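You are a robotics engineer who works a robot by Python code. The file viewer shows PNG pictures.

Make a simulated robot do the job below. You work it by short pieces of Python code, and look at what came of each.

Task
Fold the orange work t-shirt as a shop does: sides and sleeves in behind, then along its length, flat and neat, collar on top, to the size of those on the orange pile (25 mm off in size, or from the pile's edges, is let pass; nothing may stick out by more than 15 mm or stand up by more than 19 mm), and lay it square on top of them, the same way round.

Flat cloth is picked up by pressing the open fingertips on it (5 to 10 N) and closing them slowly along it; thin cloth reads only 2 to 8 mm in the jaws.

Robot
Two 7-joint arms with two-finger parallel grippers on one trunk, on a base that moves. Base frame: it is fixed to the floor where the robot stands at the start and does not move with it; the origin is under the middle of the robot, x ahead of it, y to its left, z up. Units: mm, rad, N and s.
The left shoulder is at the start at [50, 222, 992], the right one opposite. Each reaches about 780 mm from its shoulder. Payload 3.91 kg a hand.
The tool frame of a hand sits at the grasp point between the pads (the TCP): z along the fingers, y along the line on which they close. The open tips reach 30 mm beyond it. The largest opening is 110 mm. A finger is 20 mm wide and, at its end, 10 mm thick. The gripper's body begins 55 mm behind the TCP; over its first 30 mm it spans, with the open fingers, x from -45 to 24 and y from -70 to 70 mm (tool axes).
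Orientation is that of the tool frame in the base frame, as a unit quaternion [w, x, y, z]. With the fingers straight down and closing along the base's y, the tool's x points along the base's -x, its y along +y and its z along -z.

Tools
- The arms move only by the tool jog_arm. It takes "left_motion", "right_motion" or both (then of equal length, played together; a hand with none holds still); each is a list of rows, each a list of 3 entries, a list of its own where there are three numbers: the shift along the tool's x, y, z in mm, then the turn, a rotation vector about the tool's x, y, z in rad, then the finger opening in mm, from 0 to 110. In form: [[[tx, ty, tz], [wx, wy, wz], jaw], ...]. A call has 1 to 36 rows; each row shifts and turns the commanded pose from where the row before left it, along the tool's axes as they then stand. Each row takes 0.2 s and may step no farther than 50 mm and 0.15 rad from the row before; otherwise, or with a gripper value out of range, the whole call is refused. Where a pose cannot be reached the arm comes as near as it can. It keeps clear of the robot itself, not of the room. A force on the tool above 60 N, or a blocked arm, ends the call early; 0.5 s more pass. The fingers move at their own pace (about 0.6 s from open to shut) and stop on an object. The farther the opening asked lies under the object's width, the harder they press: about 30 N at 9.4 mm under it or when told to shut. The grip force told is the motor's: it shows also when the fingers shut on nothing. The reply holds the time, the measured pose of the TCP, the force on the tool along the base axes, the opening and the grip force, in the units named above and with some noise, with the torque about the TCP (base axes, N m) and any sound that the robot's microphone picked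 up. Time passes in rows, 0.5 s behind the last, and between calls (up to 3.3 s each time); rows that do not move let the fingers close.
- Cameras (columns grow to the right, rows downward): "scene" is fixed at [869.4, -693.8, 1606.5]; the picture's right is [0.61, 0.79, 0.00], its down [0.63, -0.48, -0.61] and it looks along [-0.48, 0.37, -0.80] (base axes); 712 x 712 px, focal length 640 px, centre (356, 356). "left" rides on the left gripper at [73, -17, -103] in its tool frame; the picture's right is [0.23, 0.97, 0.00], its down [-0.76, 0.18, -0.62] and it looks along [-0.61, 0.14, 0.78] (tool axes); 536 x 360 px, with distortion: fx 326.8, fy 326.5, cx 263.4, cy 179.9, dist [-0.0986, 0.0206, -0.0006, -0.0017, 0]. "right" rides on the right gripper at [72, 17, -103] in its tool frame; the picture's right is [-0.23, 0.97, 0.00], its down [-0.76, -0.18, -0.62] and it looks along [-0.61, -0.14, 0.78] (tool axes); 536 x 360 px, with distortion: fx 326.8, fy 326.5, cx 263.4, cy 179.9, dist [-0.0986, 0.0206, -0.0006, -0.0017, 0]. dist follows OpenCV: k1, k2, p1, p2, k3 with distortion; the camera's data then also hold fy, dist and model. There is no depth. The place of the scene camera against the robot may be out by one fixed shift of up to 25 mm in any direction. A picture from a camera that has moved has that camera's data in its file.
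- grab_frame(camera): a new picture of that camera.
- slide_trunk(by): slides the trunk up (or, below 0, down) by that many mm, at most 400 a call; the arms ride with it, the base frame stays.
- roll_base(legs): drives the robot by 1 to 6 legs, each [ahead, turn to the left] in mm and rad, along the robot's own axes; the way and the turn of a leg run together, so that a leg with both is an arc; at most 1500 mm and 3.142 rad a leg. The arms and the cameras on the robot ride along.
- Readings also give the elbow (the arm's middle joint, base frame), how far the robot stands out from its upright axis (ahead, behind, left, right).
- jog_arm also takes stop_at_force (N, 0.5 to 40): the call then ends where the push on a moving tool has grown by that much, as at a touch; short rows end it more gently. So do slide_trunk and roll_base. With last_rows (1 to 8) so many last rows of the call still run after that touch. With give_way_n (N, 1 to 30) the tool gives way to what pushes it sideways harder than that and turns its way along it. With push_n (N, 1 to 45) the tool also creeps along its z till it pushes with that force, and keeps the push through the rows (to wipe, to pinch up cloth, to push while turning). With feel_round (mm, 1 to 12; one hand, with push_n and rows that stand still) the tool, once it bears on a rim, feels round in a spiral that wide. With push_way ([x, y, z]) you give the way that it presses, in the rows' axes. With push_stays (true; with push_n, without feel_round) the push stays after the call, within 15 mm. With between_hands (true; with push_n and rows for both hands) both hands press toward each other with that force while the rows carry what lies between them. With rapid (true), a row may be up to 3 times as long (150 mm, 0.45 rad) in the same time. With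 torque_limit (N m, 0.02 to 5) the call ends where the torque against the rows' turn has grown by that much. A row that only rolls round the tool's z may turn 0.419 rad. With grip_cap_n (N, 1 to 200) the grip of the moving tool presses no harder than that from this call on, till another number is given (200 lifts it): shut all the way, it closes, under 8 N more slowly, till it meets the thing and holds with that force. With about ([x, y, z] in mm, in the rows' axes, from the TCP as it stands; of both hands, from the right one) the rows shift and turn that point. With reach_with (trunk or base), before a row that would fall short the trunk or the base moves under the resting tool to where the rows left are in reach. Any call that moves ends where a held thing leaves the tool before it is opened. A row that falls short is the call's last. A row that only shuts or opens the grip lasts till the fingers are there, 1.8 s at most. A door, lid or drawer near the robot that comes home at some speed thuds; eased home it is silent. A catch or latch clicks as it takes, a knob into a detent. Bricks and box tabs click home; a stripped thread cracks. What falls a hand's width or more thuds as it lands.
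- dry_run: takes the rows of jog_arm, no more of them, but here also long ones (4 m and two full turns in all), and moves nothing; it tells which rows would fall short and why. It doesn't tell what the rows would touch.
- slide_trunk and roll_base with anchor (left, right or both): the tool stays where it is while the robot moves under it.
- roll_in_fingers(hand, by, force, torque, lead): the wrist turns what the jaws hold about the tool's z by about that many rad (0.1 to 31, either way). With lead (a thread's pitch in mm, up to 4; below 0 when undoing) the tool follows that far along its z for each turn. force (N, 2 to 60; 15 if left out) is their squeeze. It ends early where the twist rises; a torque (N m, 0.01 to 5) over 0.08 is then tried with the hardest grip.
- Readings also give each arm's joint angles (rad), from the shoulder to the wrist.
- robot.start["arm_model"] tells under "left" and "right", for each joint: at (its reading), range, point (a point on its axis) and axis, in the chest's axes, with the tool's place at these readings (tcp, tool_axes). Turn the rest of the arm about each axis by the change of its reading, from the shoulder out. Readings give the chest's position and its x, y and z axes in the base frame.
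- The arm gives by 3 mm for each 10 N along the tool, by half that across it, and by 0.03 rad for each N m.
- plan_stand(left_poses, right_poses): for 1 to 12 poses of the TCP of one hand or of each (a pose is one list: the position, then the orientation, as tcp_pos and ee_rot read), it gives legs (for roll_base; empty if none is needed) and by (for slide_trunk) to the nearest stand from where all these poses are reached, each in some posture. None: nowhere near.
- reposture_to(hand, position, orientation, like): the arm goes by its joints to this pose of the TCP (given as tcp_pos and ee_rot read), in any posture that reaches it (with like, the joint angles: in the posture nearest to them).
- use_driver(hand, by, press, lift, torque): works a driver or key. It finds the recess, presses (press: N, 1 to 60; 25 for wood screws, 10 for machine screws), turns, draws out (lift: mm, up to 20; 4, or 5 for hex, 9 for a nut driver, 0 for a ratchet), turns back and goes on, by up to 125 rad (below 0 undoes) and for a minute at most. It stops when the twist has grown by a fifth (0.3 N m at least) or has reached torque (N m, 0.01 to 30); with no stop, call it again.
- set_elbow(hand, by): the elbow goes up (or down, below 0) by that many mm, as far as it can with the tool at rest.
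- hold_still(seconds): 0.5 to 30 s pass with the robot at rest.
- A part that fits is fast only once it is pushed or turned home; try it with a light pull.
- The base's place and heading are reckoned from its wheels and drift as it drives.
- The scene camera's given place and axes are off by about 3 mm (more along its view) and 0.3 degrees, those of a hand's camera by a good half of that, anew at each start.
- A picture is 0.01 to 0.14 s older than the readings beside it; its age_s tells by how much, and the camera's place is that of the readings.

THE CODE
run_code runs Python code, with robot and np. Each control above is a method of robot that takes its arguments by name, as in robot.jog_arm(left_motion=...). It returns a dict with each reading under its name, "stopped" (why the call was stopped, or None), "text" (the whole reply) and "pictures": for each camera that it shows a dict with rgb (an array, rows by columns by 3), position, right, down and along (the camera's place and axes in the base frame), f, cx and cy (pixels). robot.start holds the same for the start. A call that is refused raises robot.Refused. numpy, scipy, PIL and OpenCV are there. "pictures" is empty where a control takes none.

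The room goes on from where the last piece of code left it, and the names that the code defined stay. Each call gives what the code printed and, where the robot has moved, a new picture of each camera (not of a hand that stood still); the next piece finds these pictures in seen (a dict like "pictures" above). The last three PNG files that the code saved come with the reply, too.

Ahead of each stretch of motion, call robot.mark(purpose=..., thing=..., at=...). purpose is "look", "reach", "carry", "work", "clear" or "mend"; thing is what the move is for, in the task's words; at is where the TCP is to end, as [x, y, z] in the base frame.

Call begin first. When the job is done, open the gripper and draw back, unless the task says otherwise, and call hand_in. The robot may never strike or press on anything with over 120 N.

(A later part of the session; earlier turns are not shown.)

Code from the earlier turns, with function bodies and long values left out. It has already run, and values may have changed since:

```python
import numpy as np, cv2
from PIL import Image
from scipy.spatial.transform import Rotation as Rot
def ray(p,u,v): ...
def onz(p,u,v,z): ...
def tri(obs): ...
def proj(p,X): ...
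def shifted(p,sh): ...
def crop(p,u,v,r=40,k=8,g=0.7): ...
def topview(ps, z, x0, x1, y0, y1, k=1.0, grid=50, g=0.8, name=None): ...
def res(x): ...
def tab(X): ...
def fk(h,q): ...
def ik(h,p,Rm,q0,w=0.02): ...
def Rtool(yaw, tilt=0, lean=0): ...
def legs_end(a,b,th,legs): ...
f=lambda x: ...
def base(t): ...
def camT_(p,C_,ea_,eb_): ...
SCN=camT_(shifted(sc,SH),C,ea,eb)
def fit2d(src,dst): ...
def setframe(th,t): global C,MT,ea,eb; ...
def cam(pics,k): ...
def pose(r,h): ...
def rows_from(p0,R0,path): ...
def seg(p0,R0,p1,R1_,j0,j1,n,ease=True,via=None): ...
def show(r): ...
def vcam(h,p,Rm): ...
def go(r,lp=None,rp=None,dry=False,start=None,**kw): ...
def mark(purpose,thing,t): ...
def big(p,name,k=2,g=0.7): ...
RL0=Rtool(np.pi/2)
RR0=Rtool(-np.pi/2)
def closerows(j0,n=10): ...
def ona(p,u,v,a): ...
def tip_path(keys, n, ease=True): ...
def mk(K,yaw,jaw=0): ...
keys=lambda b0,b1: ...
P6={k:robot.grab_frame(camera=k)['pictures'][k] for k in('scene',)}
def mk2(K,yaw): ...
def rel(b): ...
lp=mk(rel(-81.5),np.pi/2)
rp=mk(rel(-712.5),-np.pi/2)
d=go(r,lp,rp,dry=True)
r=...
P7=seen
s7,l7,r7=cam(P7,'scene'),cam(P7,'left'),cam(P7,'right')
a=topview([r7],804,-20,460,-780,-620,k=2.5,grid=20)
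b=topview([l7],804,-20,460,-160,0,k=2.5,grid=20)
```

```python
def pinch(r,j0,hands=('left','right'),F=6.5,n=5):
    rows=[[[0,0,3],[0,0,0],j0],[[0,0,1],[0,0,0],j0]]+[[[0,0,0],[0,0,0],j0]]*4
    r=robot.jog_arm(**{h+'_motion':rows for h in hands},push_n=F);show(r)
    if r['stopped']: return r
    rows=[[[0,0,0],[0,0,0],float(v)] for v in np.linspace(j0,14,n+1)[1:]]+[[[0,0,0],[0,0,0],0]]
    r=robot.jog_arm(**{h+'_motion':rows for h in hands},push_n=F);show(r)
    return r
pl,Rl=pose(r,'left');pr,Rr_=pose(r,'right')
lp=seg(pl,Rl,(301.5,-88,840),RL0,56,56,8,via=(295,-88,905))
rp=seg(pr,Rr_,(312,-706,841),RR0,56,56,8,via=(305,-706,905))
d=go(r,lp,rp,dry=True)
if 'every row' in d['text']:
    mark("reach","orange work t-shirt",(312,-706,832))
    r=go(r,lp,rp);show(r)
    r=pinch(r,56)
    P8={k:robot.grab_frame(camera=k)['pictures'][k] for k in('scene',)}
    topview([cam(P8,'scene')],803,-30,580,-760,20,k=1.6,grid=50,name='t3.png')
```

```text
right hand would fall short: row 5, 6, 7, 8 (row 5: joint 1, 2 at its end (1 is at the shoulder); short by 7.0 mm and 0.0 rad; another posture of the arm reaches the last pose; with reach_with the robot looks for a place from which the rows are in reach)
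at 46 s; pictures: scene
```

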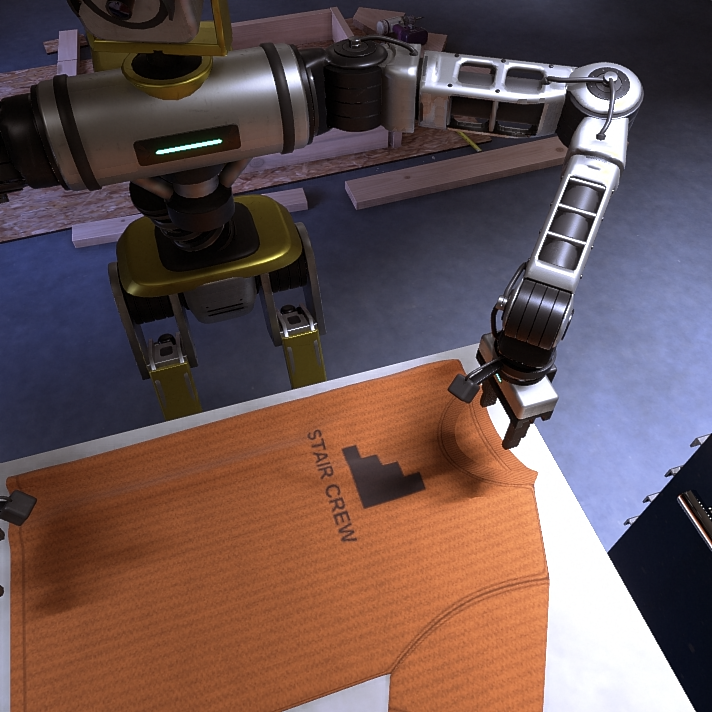

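```python
def chest(r):
    return tab(r['chest position']),MT@np.array(r['chest axes']).T
def fkT(r,h,q,ch=None):
    c,Rc=ch or chest(r);p,Rm,pts=fk(h,q);return c+Rc@p,Rc@Rm,[c+Rc@x for x in pts]
def ikT(r,h,p,Rm,q0,ch=None,w=0.02):
    c,Rc=ch or chest(r);return ik(h,Rc.T@(np.array(p)-c),Rc.T@Rm,np.array(q0,float),w)
q0=np.array(r['right_joint angles']);print(fkT(r,'right',q0)[0])
for like in([1.6,0.9,-1.9,1.5,-1.4,1.3,-1.0],[1.2,0.9,-1.5,1.5,-1.5,1.5,-1.0],[2.0,0.8,-2.2,1.5,-1.2,1.2,-1.0]):
    q1,e,er=ikT(r,'right',(305,-706,915),RR0,like);print(np.round(q1,2),round(e,1))
    for u in np.linspace(0,1,9):
        p,Rm,pts=fkT(r,'right',q0+(q1-q0)*u);print('  ',np.round(p),np.round(Rm[:,2],2),np.round(pts[3]))
```

```text
[ 188.54885608 -712.24092929  909.08000813]
[ 1.63  0.84 -1.9   1.32 -1.46  1.31 -1.1 ] 0.0
   [ 189. -712.  909.] [ 0.   -0.01 -1.  ] [ -10. -847. 1259.]
   [ 180. -816.  935.] [ 0.05 -0.06 -1.  ] [ -72. -876. 1265.]
   [ 153. -877.  929.] [ 0.07 -0.02 -1.  ] [-122. -896. 1240.]
   [ 135. -890.  897.] [ 0.07  0.09 -0.99] [-146. -906. 1195.]
   [ 142. -862.  858.] [ 0.06  0.21 -0.98] [-139. -905. 1147.]
   [ 171. -810.  834.] [ 0.02  0.3  -0.95] [-104. -895. 1111.]
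   [ 213. -755.  834.] [-0.02  0.31 -0.95] [ -51. -875. 1102.]
   [ 258. -716.  860.] [-0.05  0.21 -0.98] [   5. -848. 1125.]
   [ 305. -706.  915.] [ 0.  0. -1.] [  48. -815. 1178.]
[ 1.38  0.86 -1.48  1.32 -1.68  1.48 -1.1 ] 0.0
   [ 189. -712.  909.] [ 0.   -0.01 -1.  ] [ -10. -847. 1259.]
   [ 186. -812.  938.] [ 0.06 -0.08 -1.  ] [ -68. -875. 1263.]
   [ 163. -877.  940.] [ 0.08 -0.07 -0.99] [-116. -895. 1240.]
   [ 144. -901.  916.] [ 0.07  0.   -1.  ] [-143. -906. 1198.]
   [ 146. -888.  881.] [ 0.06  0.1  -0.99] [-142. -906. 1151.]
   [ 171. -847.  854.] [ 0.03  0.19 -0.98] [-114. -896. 1111.]
   [ 212. -793.  848.] [-0.01  0.21 -0.98] [ -67. -878. 1091.]
   [ 258. -743.  868.] [-0.03  0.15 -0.99] [ -11. -852. 1098.]
   [ 305. -706.  915.] [ 0.  0. -1.] [  41. -819. 1133.]
[ 1.83  0.76 -2.25  1.32 -1.24  1.15 -1.14] 0.0
   [ 189. -712.  909.] [ 0.   -0.01 -1.  ] [ -10. -847. 1259.]
   [ 174. -818.  930.] [ 0.05 -0.03 -1.  ] [ -76. -878. 1264.]
   [ 143. -872.  915.] [ 0.07  0.04 -1.  ] [-127. -898. 1235.]
   [ 127. -871.  875.] [ 0.08  0.19 -0.98] [-148. -907. 1185.]
   [ 139. -826.  834.] [ 0.06  0.33 -0.94] [-134. -904. 1136.]
   [ 171. -763.  813.] [ 0.01  0.42 -0.91] [ -89. -889. 1106.]
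   [ 210. -708.  818.] [-0.06  0.4  -0.91] [ -30. -866. 1109.]
   [ 255. -686.  849.] [-0.08  0.25 -0.96] [  25. -836. 1148.]
   [ 305. -706.  915.] [ 0.  0. -1.] [  56. -800. 1218.]
at 46 s; pictures: none, as the robot has not moved
```

```python
q1,e,er=ikT(r,'right',(308,-706,920),RR0,[1.05,0.9,-1.1,1.4,-1.8,1.6,-1.0]);print(np.round(q1,2),round(e,1))
for u in np.linspace(0,1,9):
    p,Rm,pts=fkT(r,'right',q0+(q1-q0)*u);print('  ',np.round(p),np.round(Rm[:,2],2),np.round(pts[3]))
def quat(Rm):
    x,y,z,w=Rot.from_matrix(MT.T@Rm).as_quat();return [float(w),float(x),float(y),float(z)]
mark("reach","orange work t-shirt",(312,-706,832))
try:
    r=robot.reposture_to(hand='right',position=[float(v) for v in base((308,-706,920))],orientation=quat(RR0),like=[float(v) for v in q1]);show(r)
except robot.Refused as ex: print('refused',ex)
```

```text
[ 1.17  0.81 -1.12  1.3  -1.87  1.64 -1.14] 0.0
   [ 189. -712.  909.] [ 0.   -0.01 -1.  ] [ -10. -847. 1259.]
   [ 190. -810.  940.] [ 0.07 -0.09 -0.99] [ -67. -876. 1260.]
   [ 171. -878.  947.] [ 0.09 -0.1  -0.99] [-114. -896. 1236.]
   [ 152. -908.  928.] [ 0.08 -0.05 -1.  ] [-141. -906. 1194.]
   [ 152. -903.  896.] [ 0.06  0.03 -1.  ] [-142. -906. 1145.]
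   [ 174. -869.  868.] [ 0.03  0.11 -0.99] [-118. -895. 1101.]
   [ 213. -817.  859.] [ 0.    0.15 -0.99] [ -73. -875. 1074.]
   [ 261. -759.  876.] [-0.02  0.12 -0.99] [ -17. -846. 1071.]
   [ 308. -706.  920.] [ 0.  0. -1.] [  39. -810. 1096.]
t 51.1 stopped None
left [189.9 -80.3 910.2] z [-0. -0. -1.] y [-1.   -0.01  0.  ] F [-0.9  1.2 -0.5] gap 57.1 0.2 q [1.663, 1.103, -1.93, 1.864, -1.607, 1.293, -0.819] elb [ -26.   94. 1179.]
right [ 308.  -705.4  919.7] z [ 0.  0. -1.] y [ 1. -0.  0.] F [-1.1  0.2 -0.2] gap 56.8 0.0 q [1.161, 0.805, -1.103, 1.306, -1.887, 1.648, -1.136] elb [  39. -810. 1093.]
chest [-221.3 -388.2 1172.3]
at 51 s; pictures: scene, right
```

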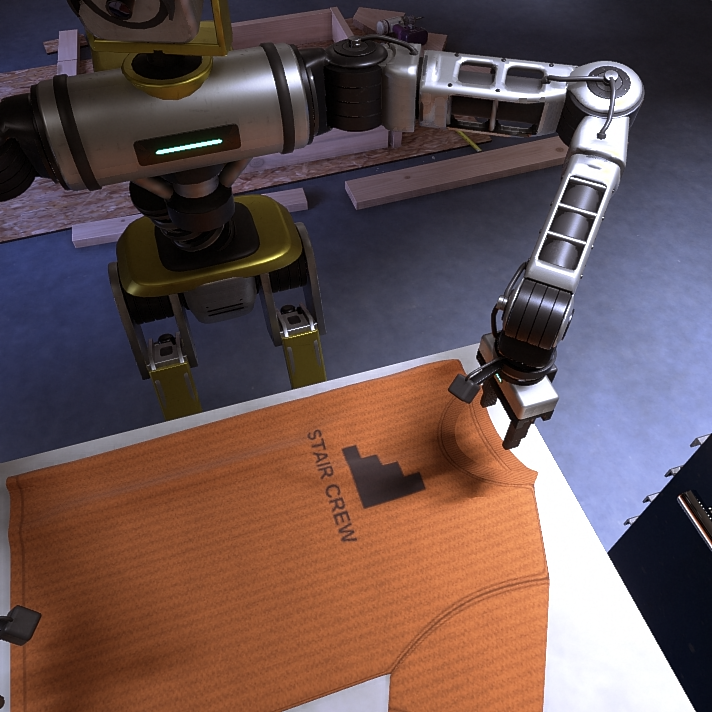

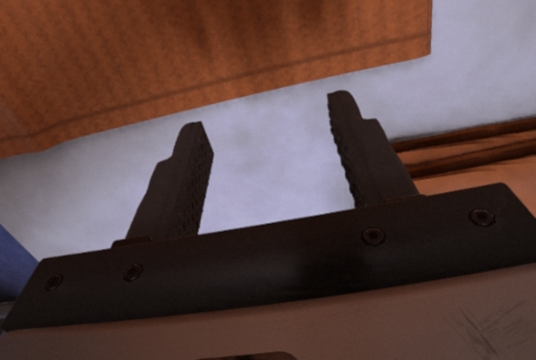

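```python
c9=cam(seen,'right');print('far hem corner',onz(c9,430.5,54,802))
pl,Rl=pose(r,'left');pr,Rr_=pose(r,'right')
lp=seg(pl,Rl,(301.5,-88,840),RL0,56,56,8,via=(295,-88,905))
rp=seg(pr,Rr_,(311,-706,841),RR0,56,56,8)
d=go(r,lp,rp,dry=True)
if 'every row' in d['text']:
    r=go(r,lp,rp);show(r)
    r=pinch(r,56)
    P8={k:robot.grab_frame(camera=k)['pictures'][k] for k in('scene',)}
    topview([cam(P8,'scene')],803,-30,580,-760,20,k=1.6,grid=50,name='t3.png')
```

```text
far hem corner [ 422.76440258 -724.1580263   802.        ]
every row is in reach
t 53.2 stopped None
left [301.7 -87.9 840.2] z [ 0.  0. -1.] y [-1.  0. -0.] F [-0.8  1.4  1.1] gap 57.1 0.0 q [1.452, 0.724, -1.874, 1.225, -1.527, 1.18, -1.079] elb [  57.   21. 1139.]
right [ 311.  -707.   841.4] z [ 0.  0. -1.] y [ 1. -0.  0.] F [-0.2  1.2  1.3] gap 56.8 0.0 q [1.051, 0.749, -1.147, 1.182, -1.936, 1.477, -1.189] elb [  38. -796. 1065.]
chest [-221.2 -388.1 1172.4]
["left joints allow a turn about the tool's z of: [1.92, -4.014]", "right joints allow a turn about the tool's z of: [4.538, -1.745]"]
t 55.3 stopped None
left [301.6 -87.9 831.5] z [ 0.  0. -1.] y [-1.  0. -0.] F [-1.4 -0.6  3.9] gap 56.0 0.1 q [1.435, 0.714, -1.876, 1.208, -1.529, 1.164, -1.086] elb [  57.   19. 1134.]
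right [ 311.  -707.   833.2] z [-0.  0. -1.] y [ 1.  0. -0.] F [0.  0.5 3.8] gap 53.9 0.4 q [1.042, 0.738, -1.15, 1.157, -1.937, 1.461, -1.199] elb [  39. -794. 1062.]
chest [-221.5 -388.1 1172.4]
["left joints allow a turn about the tool's z of: [1.92, -4.014]", "right joints allow a turn about the tool's z of: [4.538, -1.745]"]
t 71.7 stopped None
left [301.8 -88.7 831.1] z [ 0.01  0.01 -1.  ] y [-1.    0.   -0.01] F [-2.8  1.1  5.8] gap 7.0 9.6 q [1.431, 0.71, -1.873, 1.206, -1.538, 1.164, -1.08] elb [  59.   18. 1133.]
right [ 310.5 -706.5  832.9] z [ 0.01  0.   -1.  ] y [ 1.   -0.    0.01] F [0.4 1.  6.7] gap 8.4 14.9 q [1.038, 0.742, -1.152, 1.166, -1.939, 1.454, -1.194] elb [  38. -794. 1062.]
chest [-222.3 -388.2 1172.3]
["left joints allow a turn about the tool's z of: [1.92, -4.014]", "right joints allow a turn about the tool's z of: [4.538, -1.745]"]
at 72 s; pictures: scene, right, left, t3.png
```

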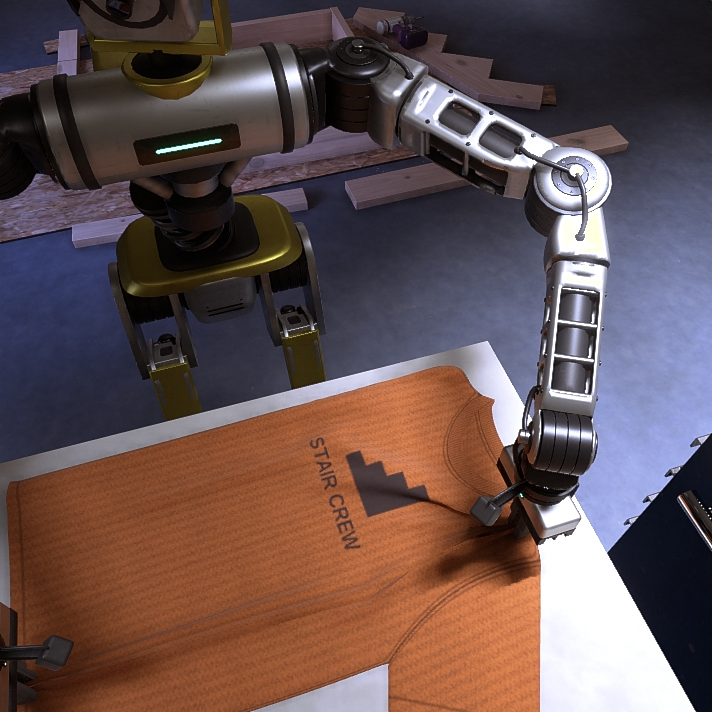

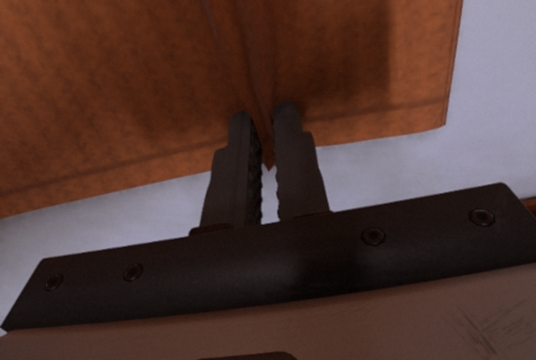

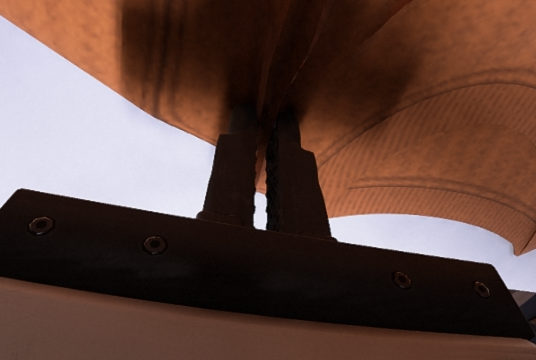

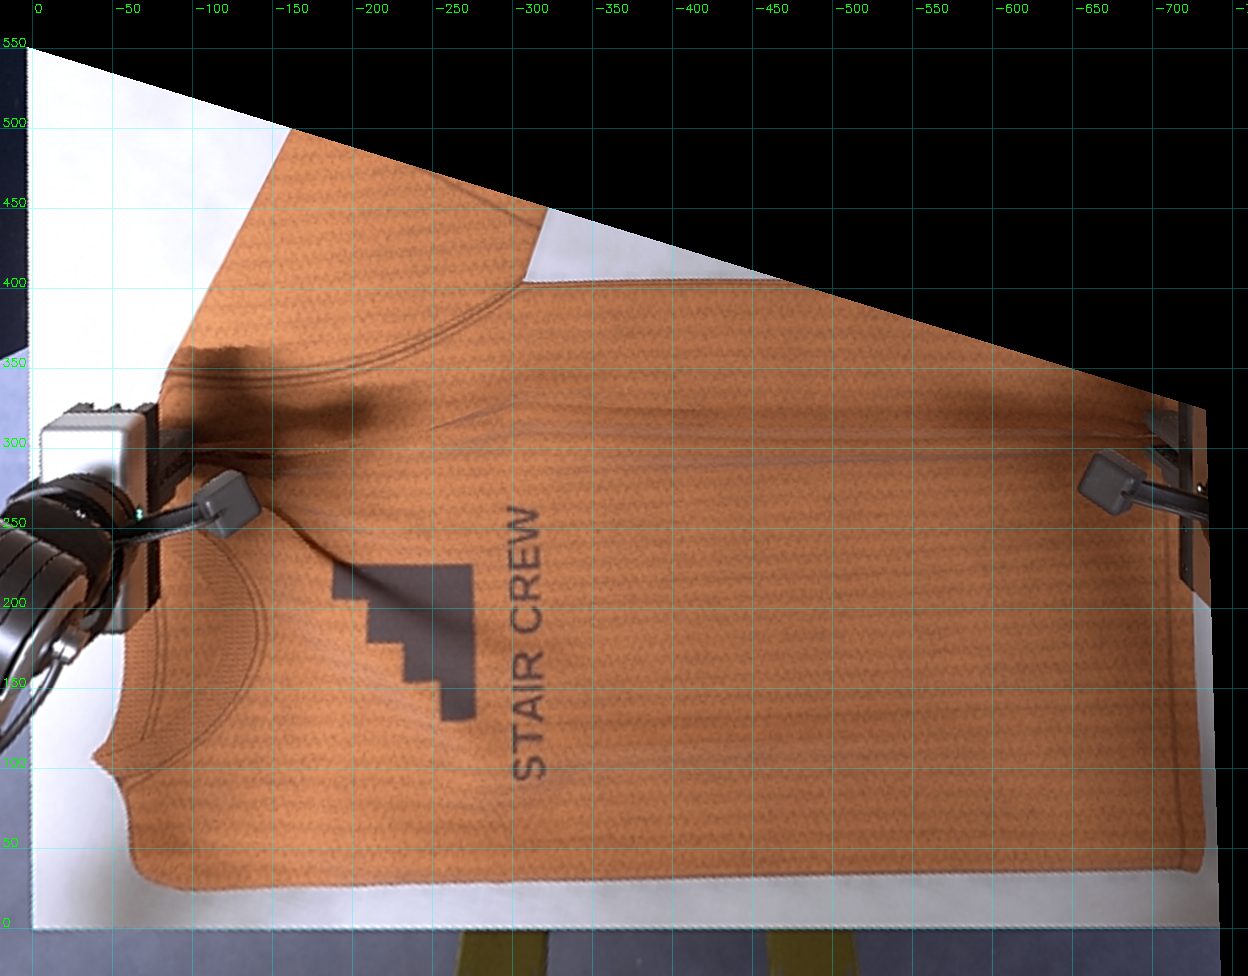

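```python
P8=seen
print('far hem corner',onz(cam(P8,'right'),445,125,802))
mark("work","far side and sleeve of the t-shirt",(58,-709,1072))
rows=[[[0,0,-1],[0,0,0],0]]*2+[[[0,0,-1.5],[0,0,0],0]]*2+[[[0,0,-3],[0,0,0],0],[[0,0,-6],[0,0,0],0]]
r=robot.jog_arm(left_motion=rows,right_motion=rows);show(r)
```

```text
far hem corner [ 396.8172095  -726.08848648  802.        ]
t 73.4 stopped None
left [301.3 -87.9 841.7] z [ 0.01  0.01 -1.  ] y [-1.    0.   -0.01] F [-1.1 -0.3 -0.6] gap 7.0 9.8 q [1.454, 0.728, -1.869, 1.236, -1.539, 1.185, -1.068] elb [  56.   21. 1139.]
right [ 310.4 -706.6  844.7] z [ 0.  0. -1.] y [1. 0. 0.] F [-0.1  1.1 -1.3] gap 8.4 14.4 q [1.056, 0.754, -1.147, 1.19, -1.929, 1.482, -1.185] elb [  38. -797. 1067.]
chest [-221.2 -388.  1172.3]
["left joints allow a turn about the tool's z of: [1.92, -4.014]", "right joints allow a turn about the tool's z of: [4.538, -1.745]"]
at 73 s; pictures: scene, right, left
```

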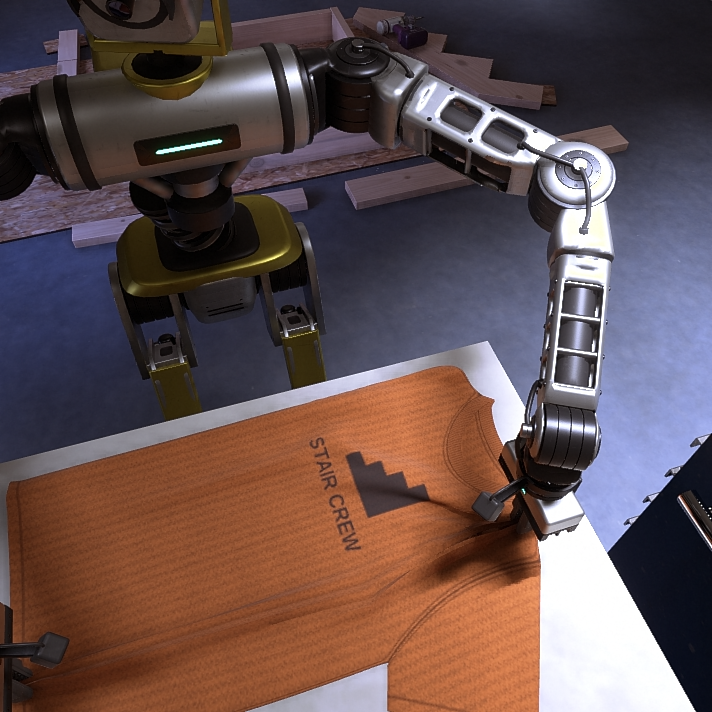

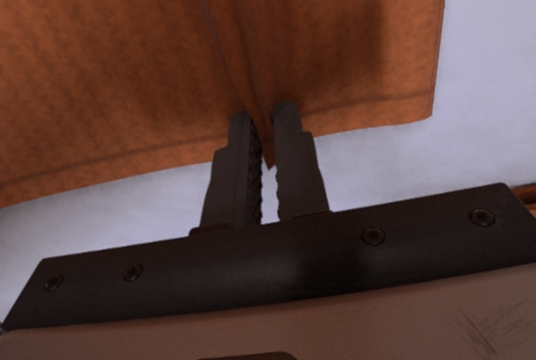

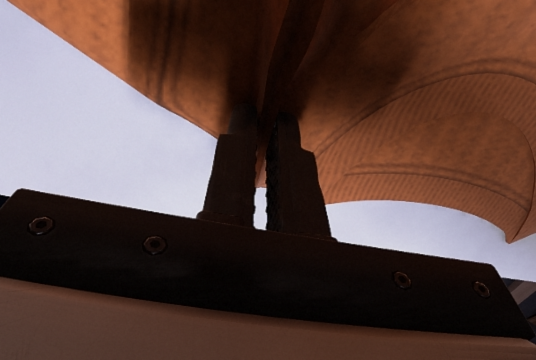

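```python
pl,Rl=pose(r,'left');pr,Rr_=pose(r,'right')
def keys2(p,b1,da): return [(p[0],p[1],p[2]-832,0),(p[0]-14,b1,40,0),(262-12+da*.9,b1,75,0),(170+da*.8,b1,152,0),(90+da*.7,b1,220,0),(52+da*.6,b1,242,0)]
lp=mk(tip_path(keys2(pl,-85.5,0),22),np.pi/2);rp=mk(tip_path(keys2(pr,-709,9),22),-np.pi/2)
d=go(r,lp,rp,dry=True)
if 'every row' in d['text']:
    r=go(r,lp[:6],rp[:6],grip_cap_n=200);show(r)
```

```text
every row is in reach
t 75.1 stopped None
left [254.8 -85.  902.9] z [-0. -0. -1.] y [-1.  0.  0.] F [-0.5 -0.9 -0.1] gap 7.0 9.5 q [1.585, 0.918, -1.852, 1.562, -1.557, 1.304, -0.944] elb [  19.   62. 1170.]
right [ 261.8 -708.9  904.2] z [ 0.   -0.01 -1.  ] y [ 1. -0.  0.] F [ 0.3  0.6 -0.7] gap 8.4 14.2 q [1.068, 0.946, -1.105, 1.541, -1.862, 1.611, -1.035] elb [   4. -839. 1089.]
chest [-221.  -388.1 1172.3]
["left joints allow a turn about the tool's z of: [1.92, -3.84]", "right joints allow a turn about the tool's z of: [4.189, -1.92]"]
at 75 s; pictures: scene, right, left
```

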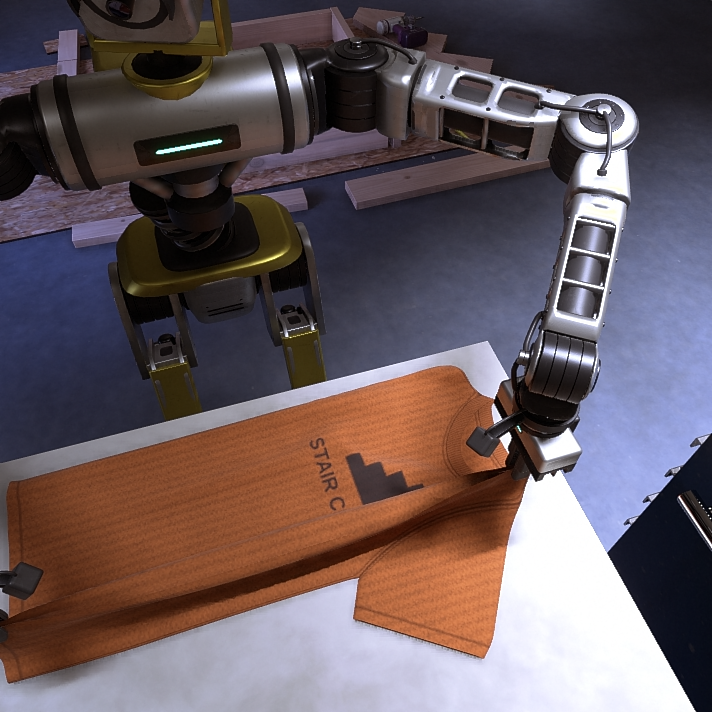

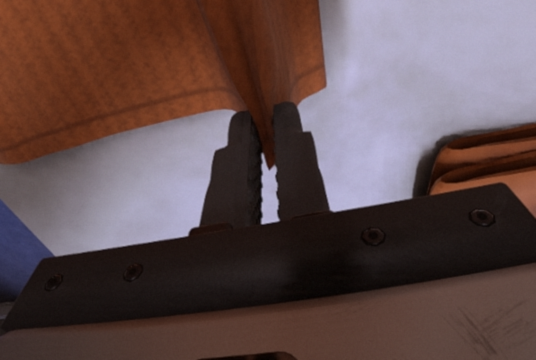

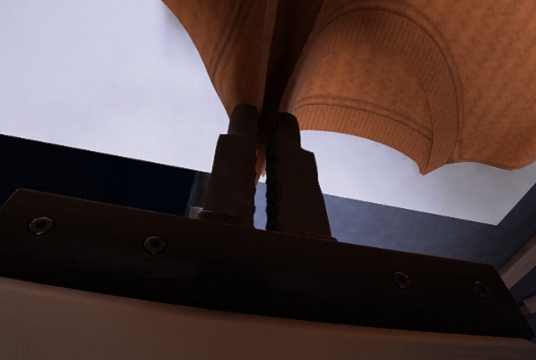

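```python
lp2=[(p+[0,min(1,i/3),0],Rm,j) for i,(p,Rm,j) in enumerate(lp[6:])];rp2=[(p-[0,min(1,i/3),0],Rm,j) for i,(p,Rm,j) in enumerate(rp[6:])]
r=go(r,lp2,rp2);show(r)
big(robot.grab_frame(camera='scene')['pictures']['scene'],'s.png',2,0.7)
```

```text
t 79.1 stopped None
left [  52.1  -85.2 1074.4] z [ 0. -0. -1.] y [-1.  0. -0.] F [-0.4 -1.7 -1.4] gap 7.0 10.0 q [2.016, 1.457, -1.63, 2.37, -1.255, 1.794, -0.637] elb [-129.  128. 1193.]
right [  58.  -710.1 1074.7] z [-0.  0. -1.] y [ 1.  0. -0.] F [ 0.9  1.8 -1.4] gap 8.4 15.1 q [1.213, 1.527, -0.806, 2.342, -1.288, 1.869, -0.709] elb [-134. -906. 1175.]
chest [-221.2 -388.1 1171.4]
["left joints allow a turn about the tool's z of: [2.269, -3.665]", "right joints allow a turn about the tool's z of: [3.665, -2.269]"]
at 79 s; pictures: scene, right, left, s.png
```

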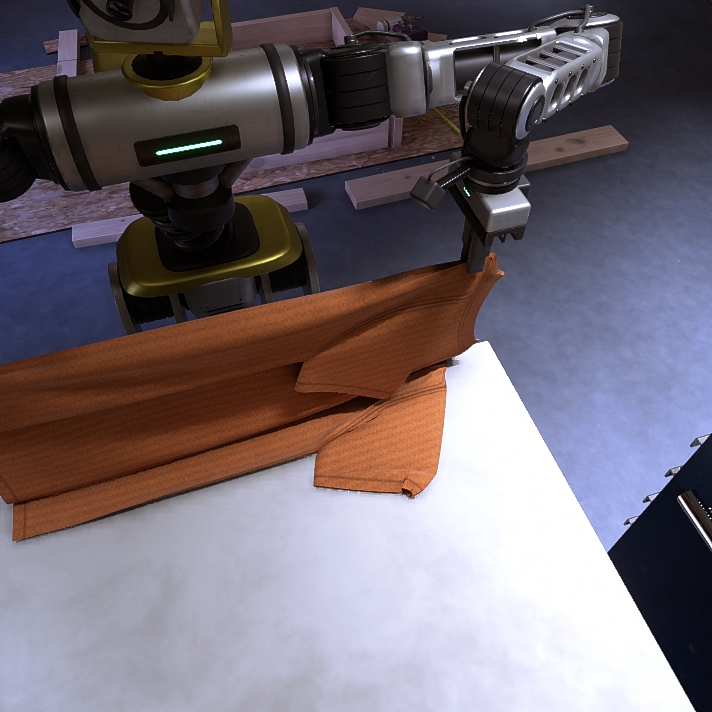

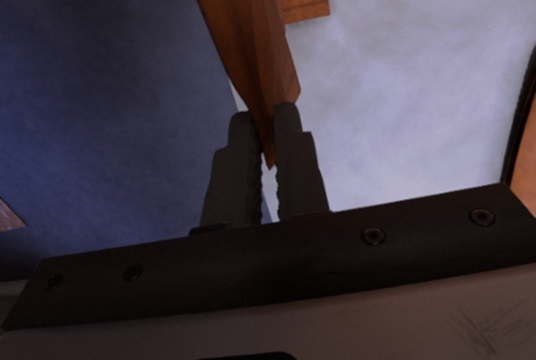

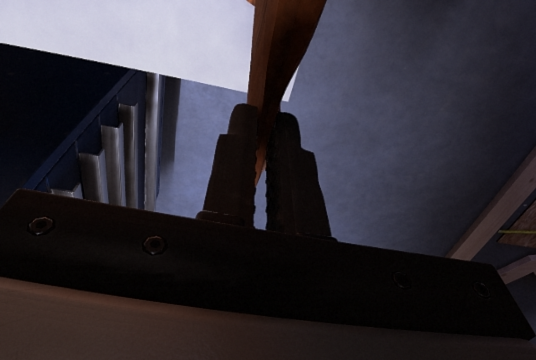

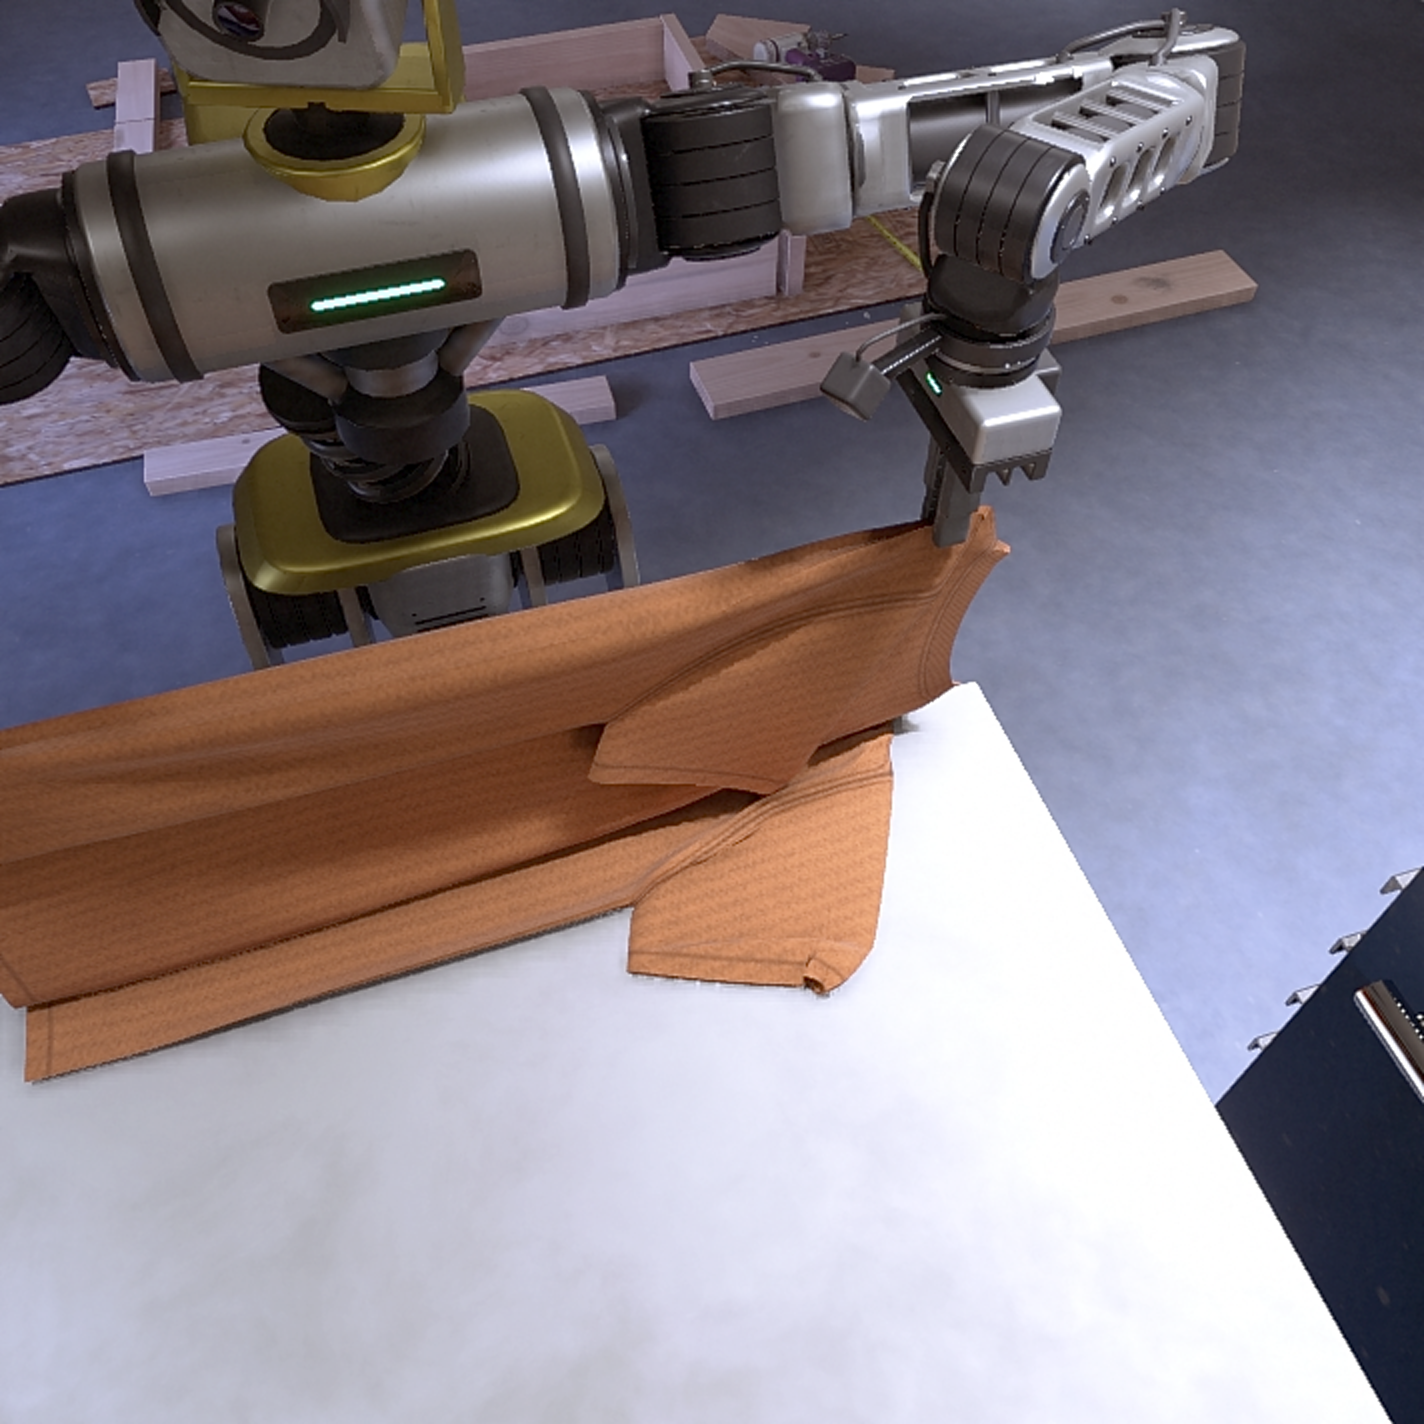

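```python
P9=seen;R9=r;s9=cam(P9,'scene')
topview([s9],803,-150,330,-760,20,k=1.6,grid=50,name='t3.png')
Image.fromarray(np.hstack([crop(s9,405,480,30,12),crop(s9,395,385,60,6)])).save('c.png')
for uv in[(0,368),(100,345),(200,322),(300,296),(400,273),(460,261)]: print(uv,np.round(ona(SCN,*uv,55),1))
for a_ in(50,70,90):print(a_,np.round(ona(SCN,388,398,a_),1),np.round(ona(SCN,295,389,a_),1),np.round(ona(SCN,303,363,a_),1),np.round(ona(SCN,0,431,a_),1))
print(onz(cam(P9,'right'),329,15,803))
```

```text
(0, 368) [  55.  -634.7 1055.9]
(100, 345) [  55.  -530.7 1056.6]
(200, 322) [  55.  -421.2 1057.4]
(300, 296) [  55.  -305.3 1063.3]
(400, 273) [  55.  -183.7 1064.3]
(460, 261) [  55.  -107.  1061.8]
50 [  50.  -185.5  791.1] [  50.  -324.6  875.4] [  50.  -309.5  929.6] [  50.  -683.1  940.9]
70 [  70.  -193.7  823.6] [  70.  -327.2  904.6] [  70.  -312.8  956.7] [  70.  -671.4  967.4]
90 [  90.  -201.9  856.2] [  90.  -329.9  933.8] [  90.  -316.   983.7] [  90.  -659.7  994. ]
[ 126.9215175  -724.66817935  803.        ]
at 79 s; pictures: t3.png, c.png
```

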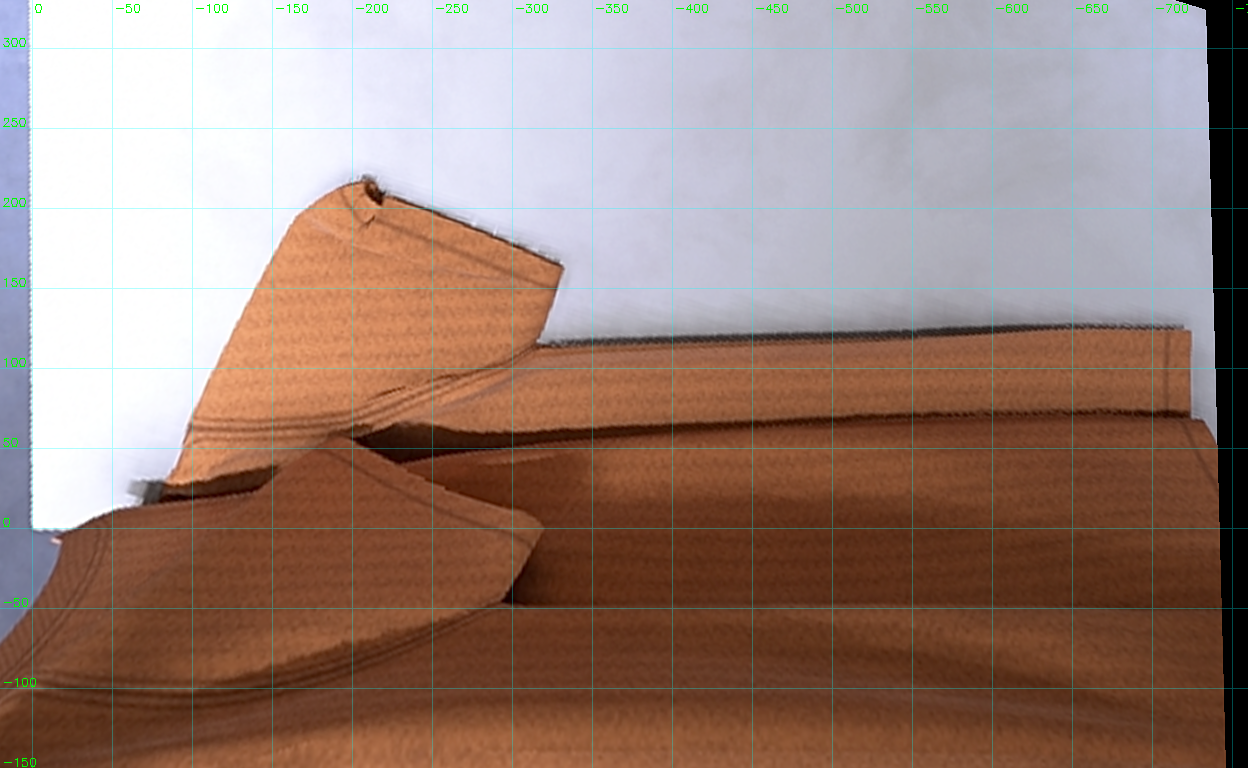

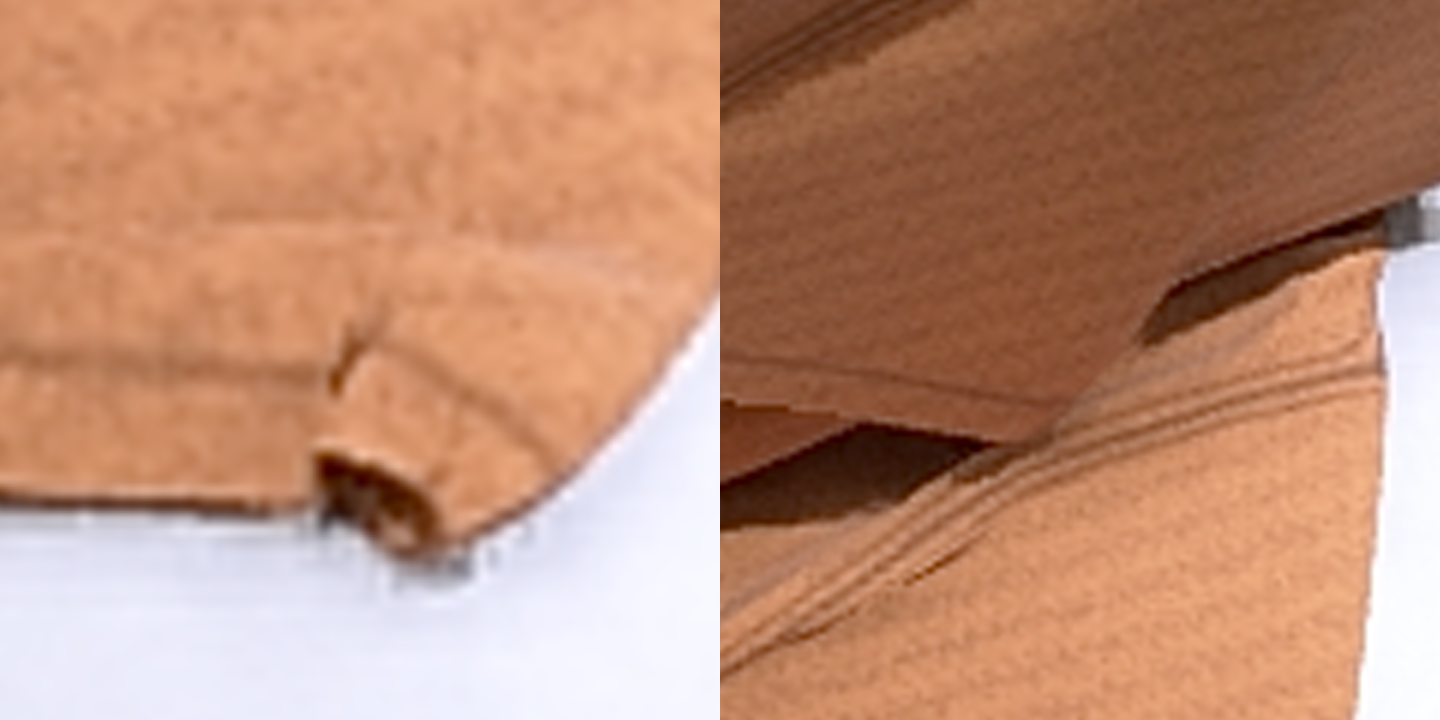

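```python
pl,Rl=pose(r,'left');pr,Rr_=pose(r,'right')
def keys3(p,b1,da): return [(p[0],p[1],p[2]-832,0),(66+da*.7,b1,234,0),(82+da*.7,b1,220,0),(101+da*.8,b1,198,0),(146+da*.9,b1,150,0),(192+da,b1,100,-.05),(232+da,b1,57,-.14),(259+da,b1,28,-.24),(280+da,b1,9,-.3)]
lp=mk(tip_path(keys3(pl,-84.5,0),24),np.pi/2);rp=mk(tip_path(keys3(pr,-710.5,9),24),-np.pi/2)
d=go(r,lp,rp,dry=True)
if 'every row' in d['text']:
    mark("work","far side and sleeve of the t-shirt",(298,-710,840))
    r=go(r,lp[:8],rp[:8]);show(r)
    big(robot.grab_frame(camera='scene')['pictures']['scene'],'s.png',2,0.7)
```

```text
every row is in reach
t 82.5 stopped None
left [ 121.6  -84.  1007.4] z [-0.  0. -1.] y [-1.  0.  0.] F [-1.6  0.4  0.1] gap 7.0 9.5 q [1.857, 1.306, -1.796, 2.175, -1.484, 1.574, -0.724] elb [ -83.  118. 1196.]
right [ 129.3 -711.  1008.3] z [-0.  0. -1.] y [ 1.  0. -0.] F [-0.3  2.6  0.4] gap 8.4 15.2 q [1.077, 1.342, -0.929, 2.14, -1.571, 1.765, -0.798] elb [ -86. -894. 1144.]
chest [-221.3 -388.1 1172.4]
["left joints allow a turn about the tool's z of: [2.269, -3.665]", "right joints allow a turn about the tool's z of: [3.665, -2.094]"]
at 83 s; pictures: scene, right, left, s.png
```

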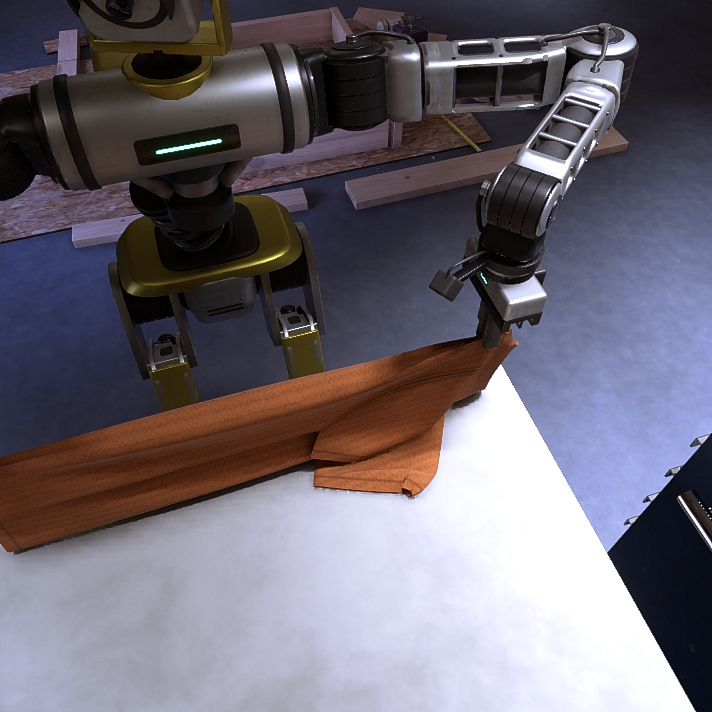

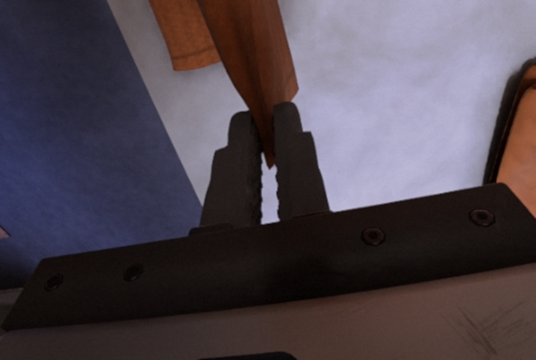

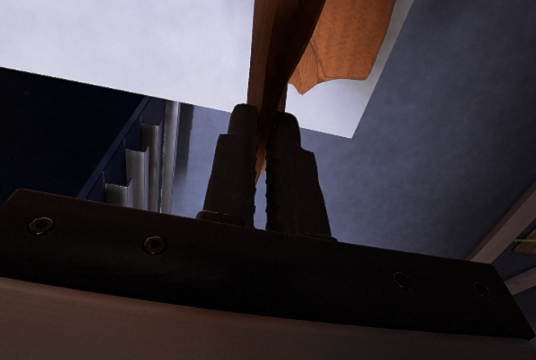

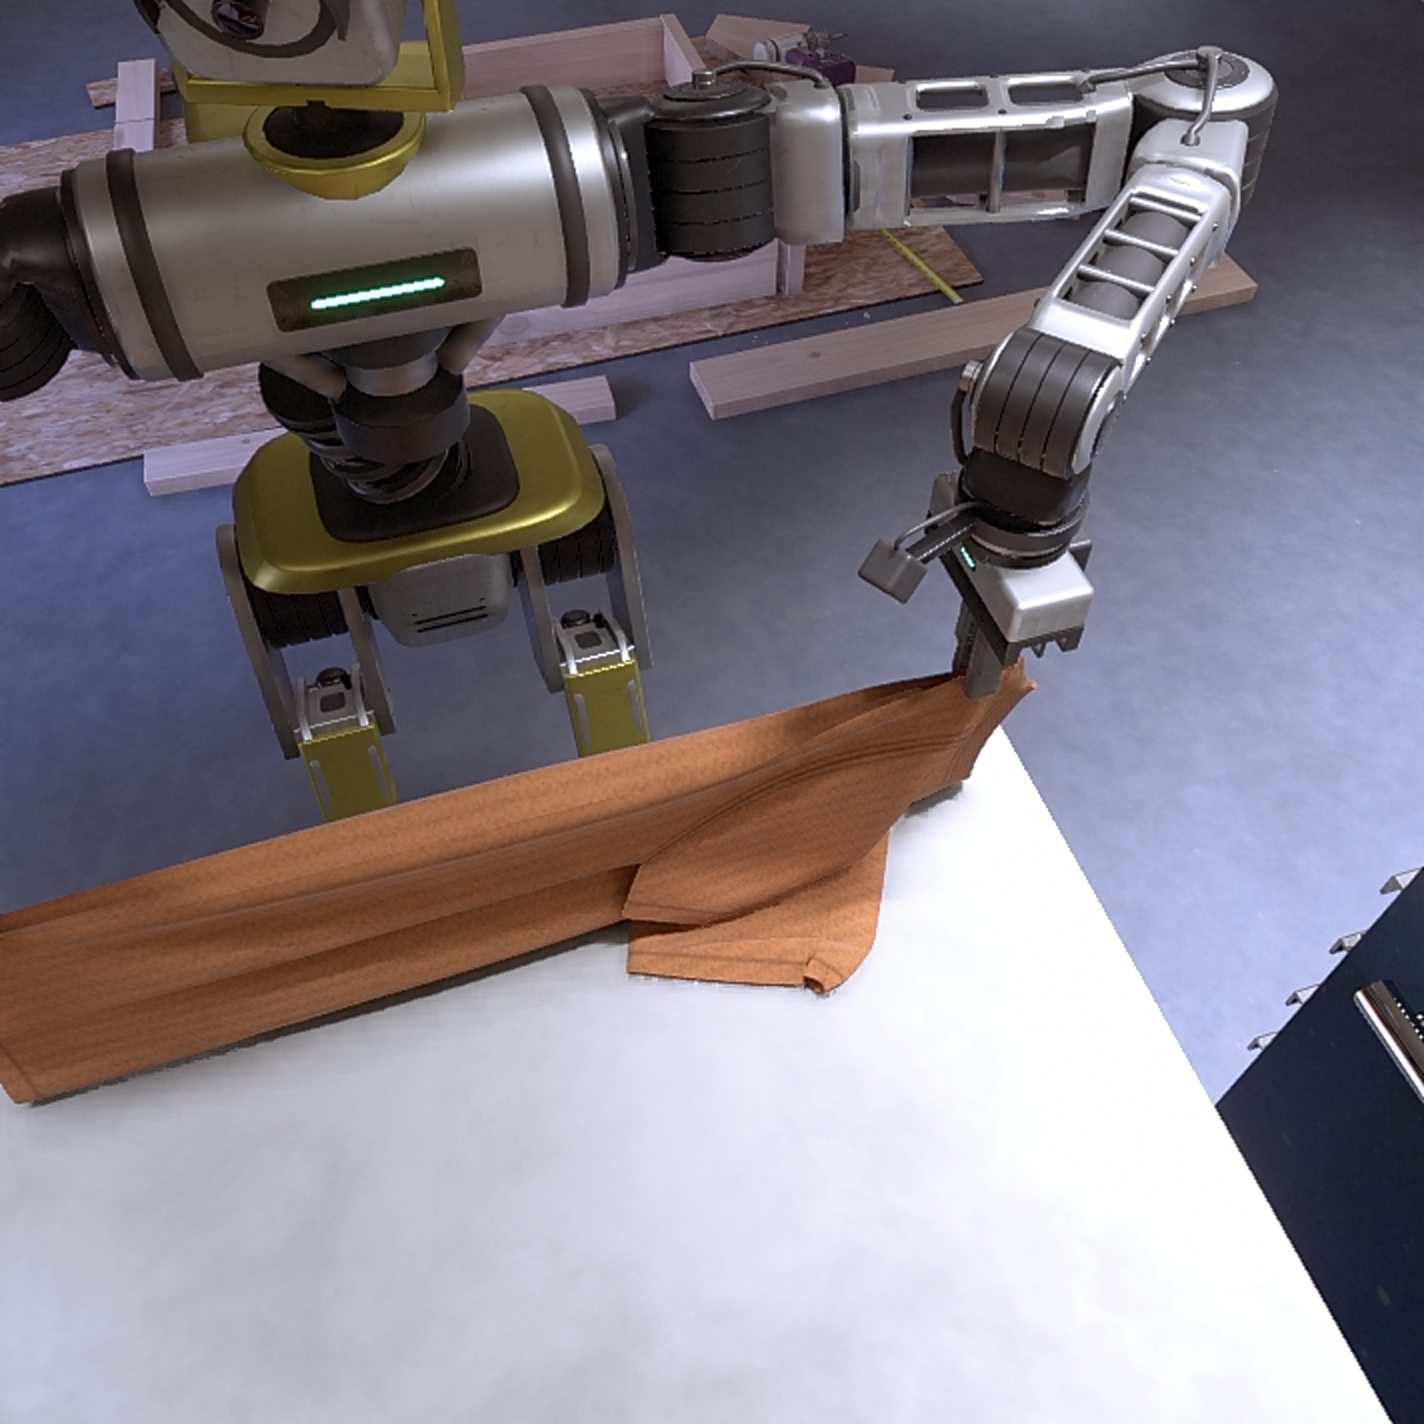

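```python
r=go(r,lp[8:],rp[8:]);show(r)
P10={k:robot.grab_frame(camera=k)['pictures'][k] for k in('scene',)}
topview([cam(P10,'scene')],808,-30,400,-760,20,k=1.8,grid=50,name='t3.png')
```

```text
t 87.3 stopped None
left [289.1 -84.7 838.8] z [-0.29  0.   -0.96] y [-0.96 -0.    0.29] F [-0.1  1.9 -2. ] gap 6.7 9.0 q [1.41, 0.552, -1.866, 0.88, -1.344, 1.478, -1.276] elb [  83.  -22. 1124.]
right [ 297.4 -710.6  839.9] z [-0.29 -0.   -0.96] y [ 0.96  0.   -0.29] F [0.  0.2 0.2] gap 8.1 14.0 q [1.141, 0.581, -1.201, 0.831, -1.852, 1.712, -1.349] elb [  72. -755. 1071.]
chest [-221.2 -388.1 1172.4]
["left joints allow a turn about the tool's z of: [1.745, -4.363]", "right joints allow a turn about the tool's z of: [4.363, -1.571]"]
at 88 s; pictures: scene, right, left, t3.png
```

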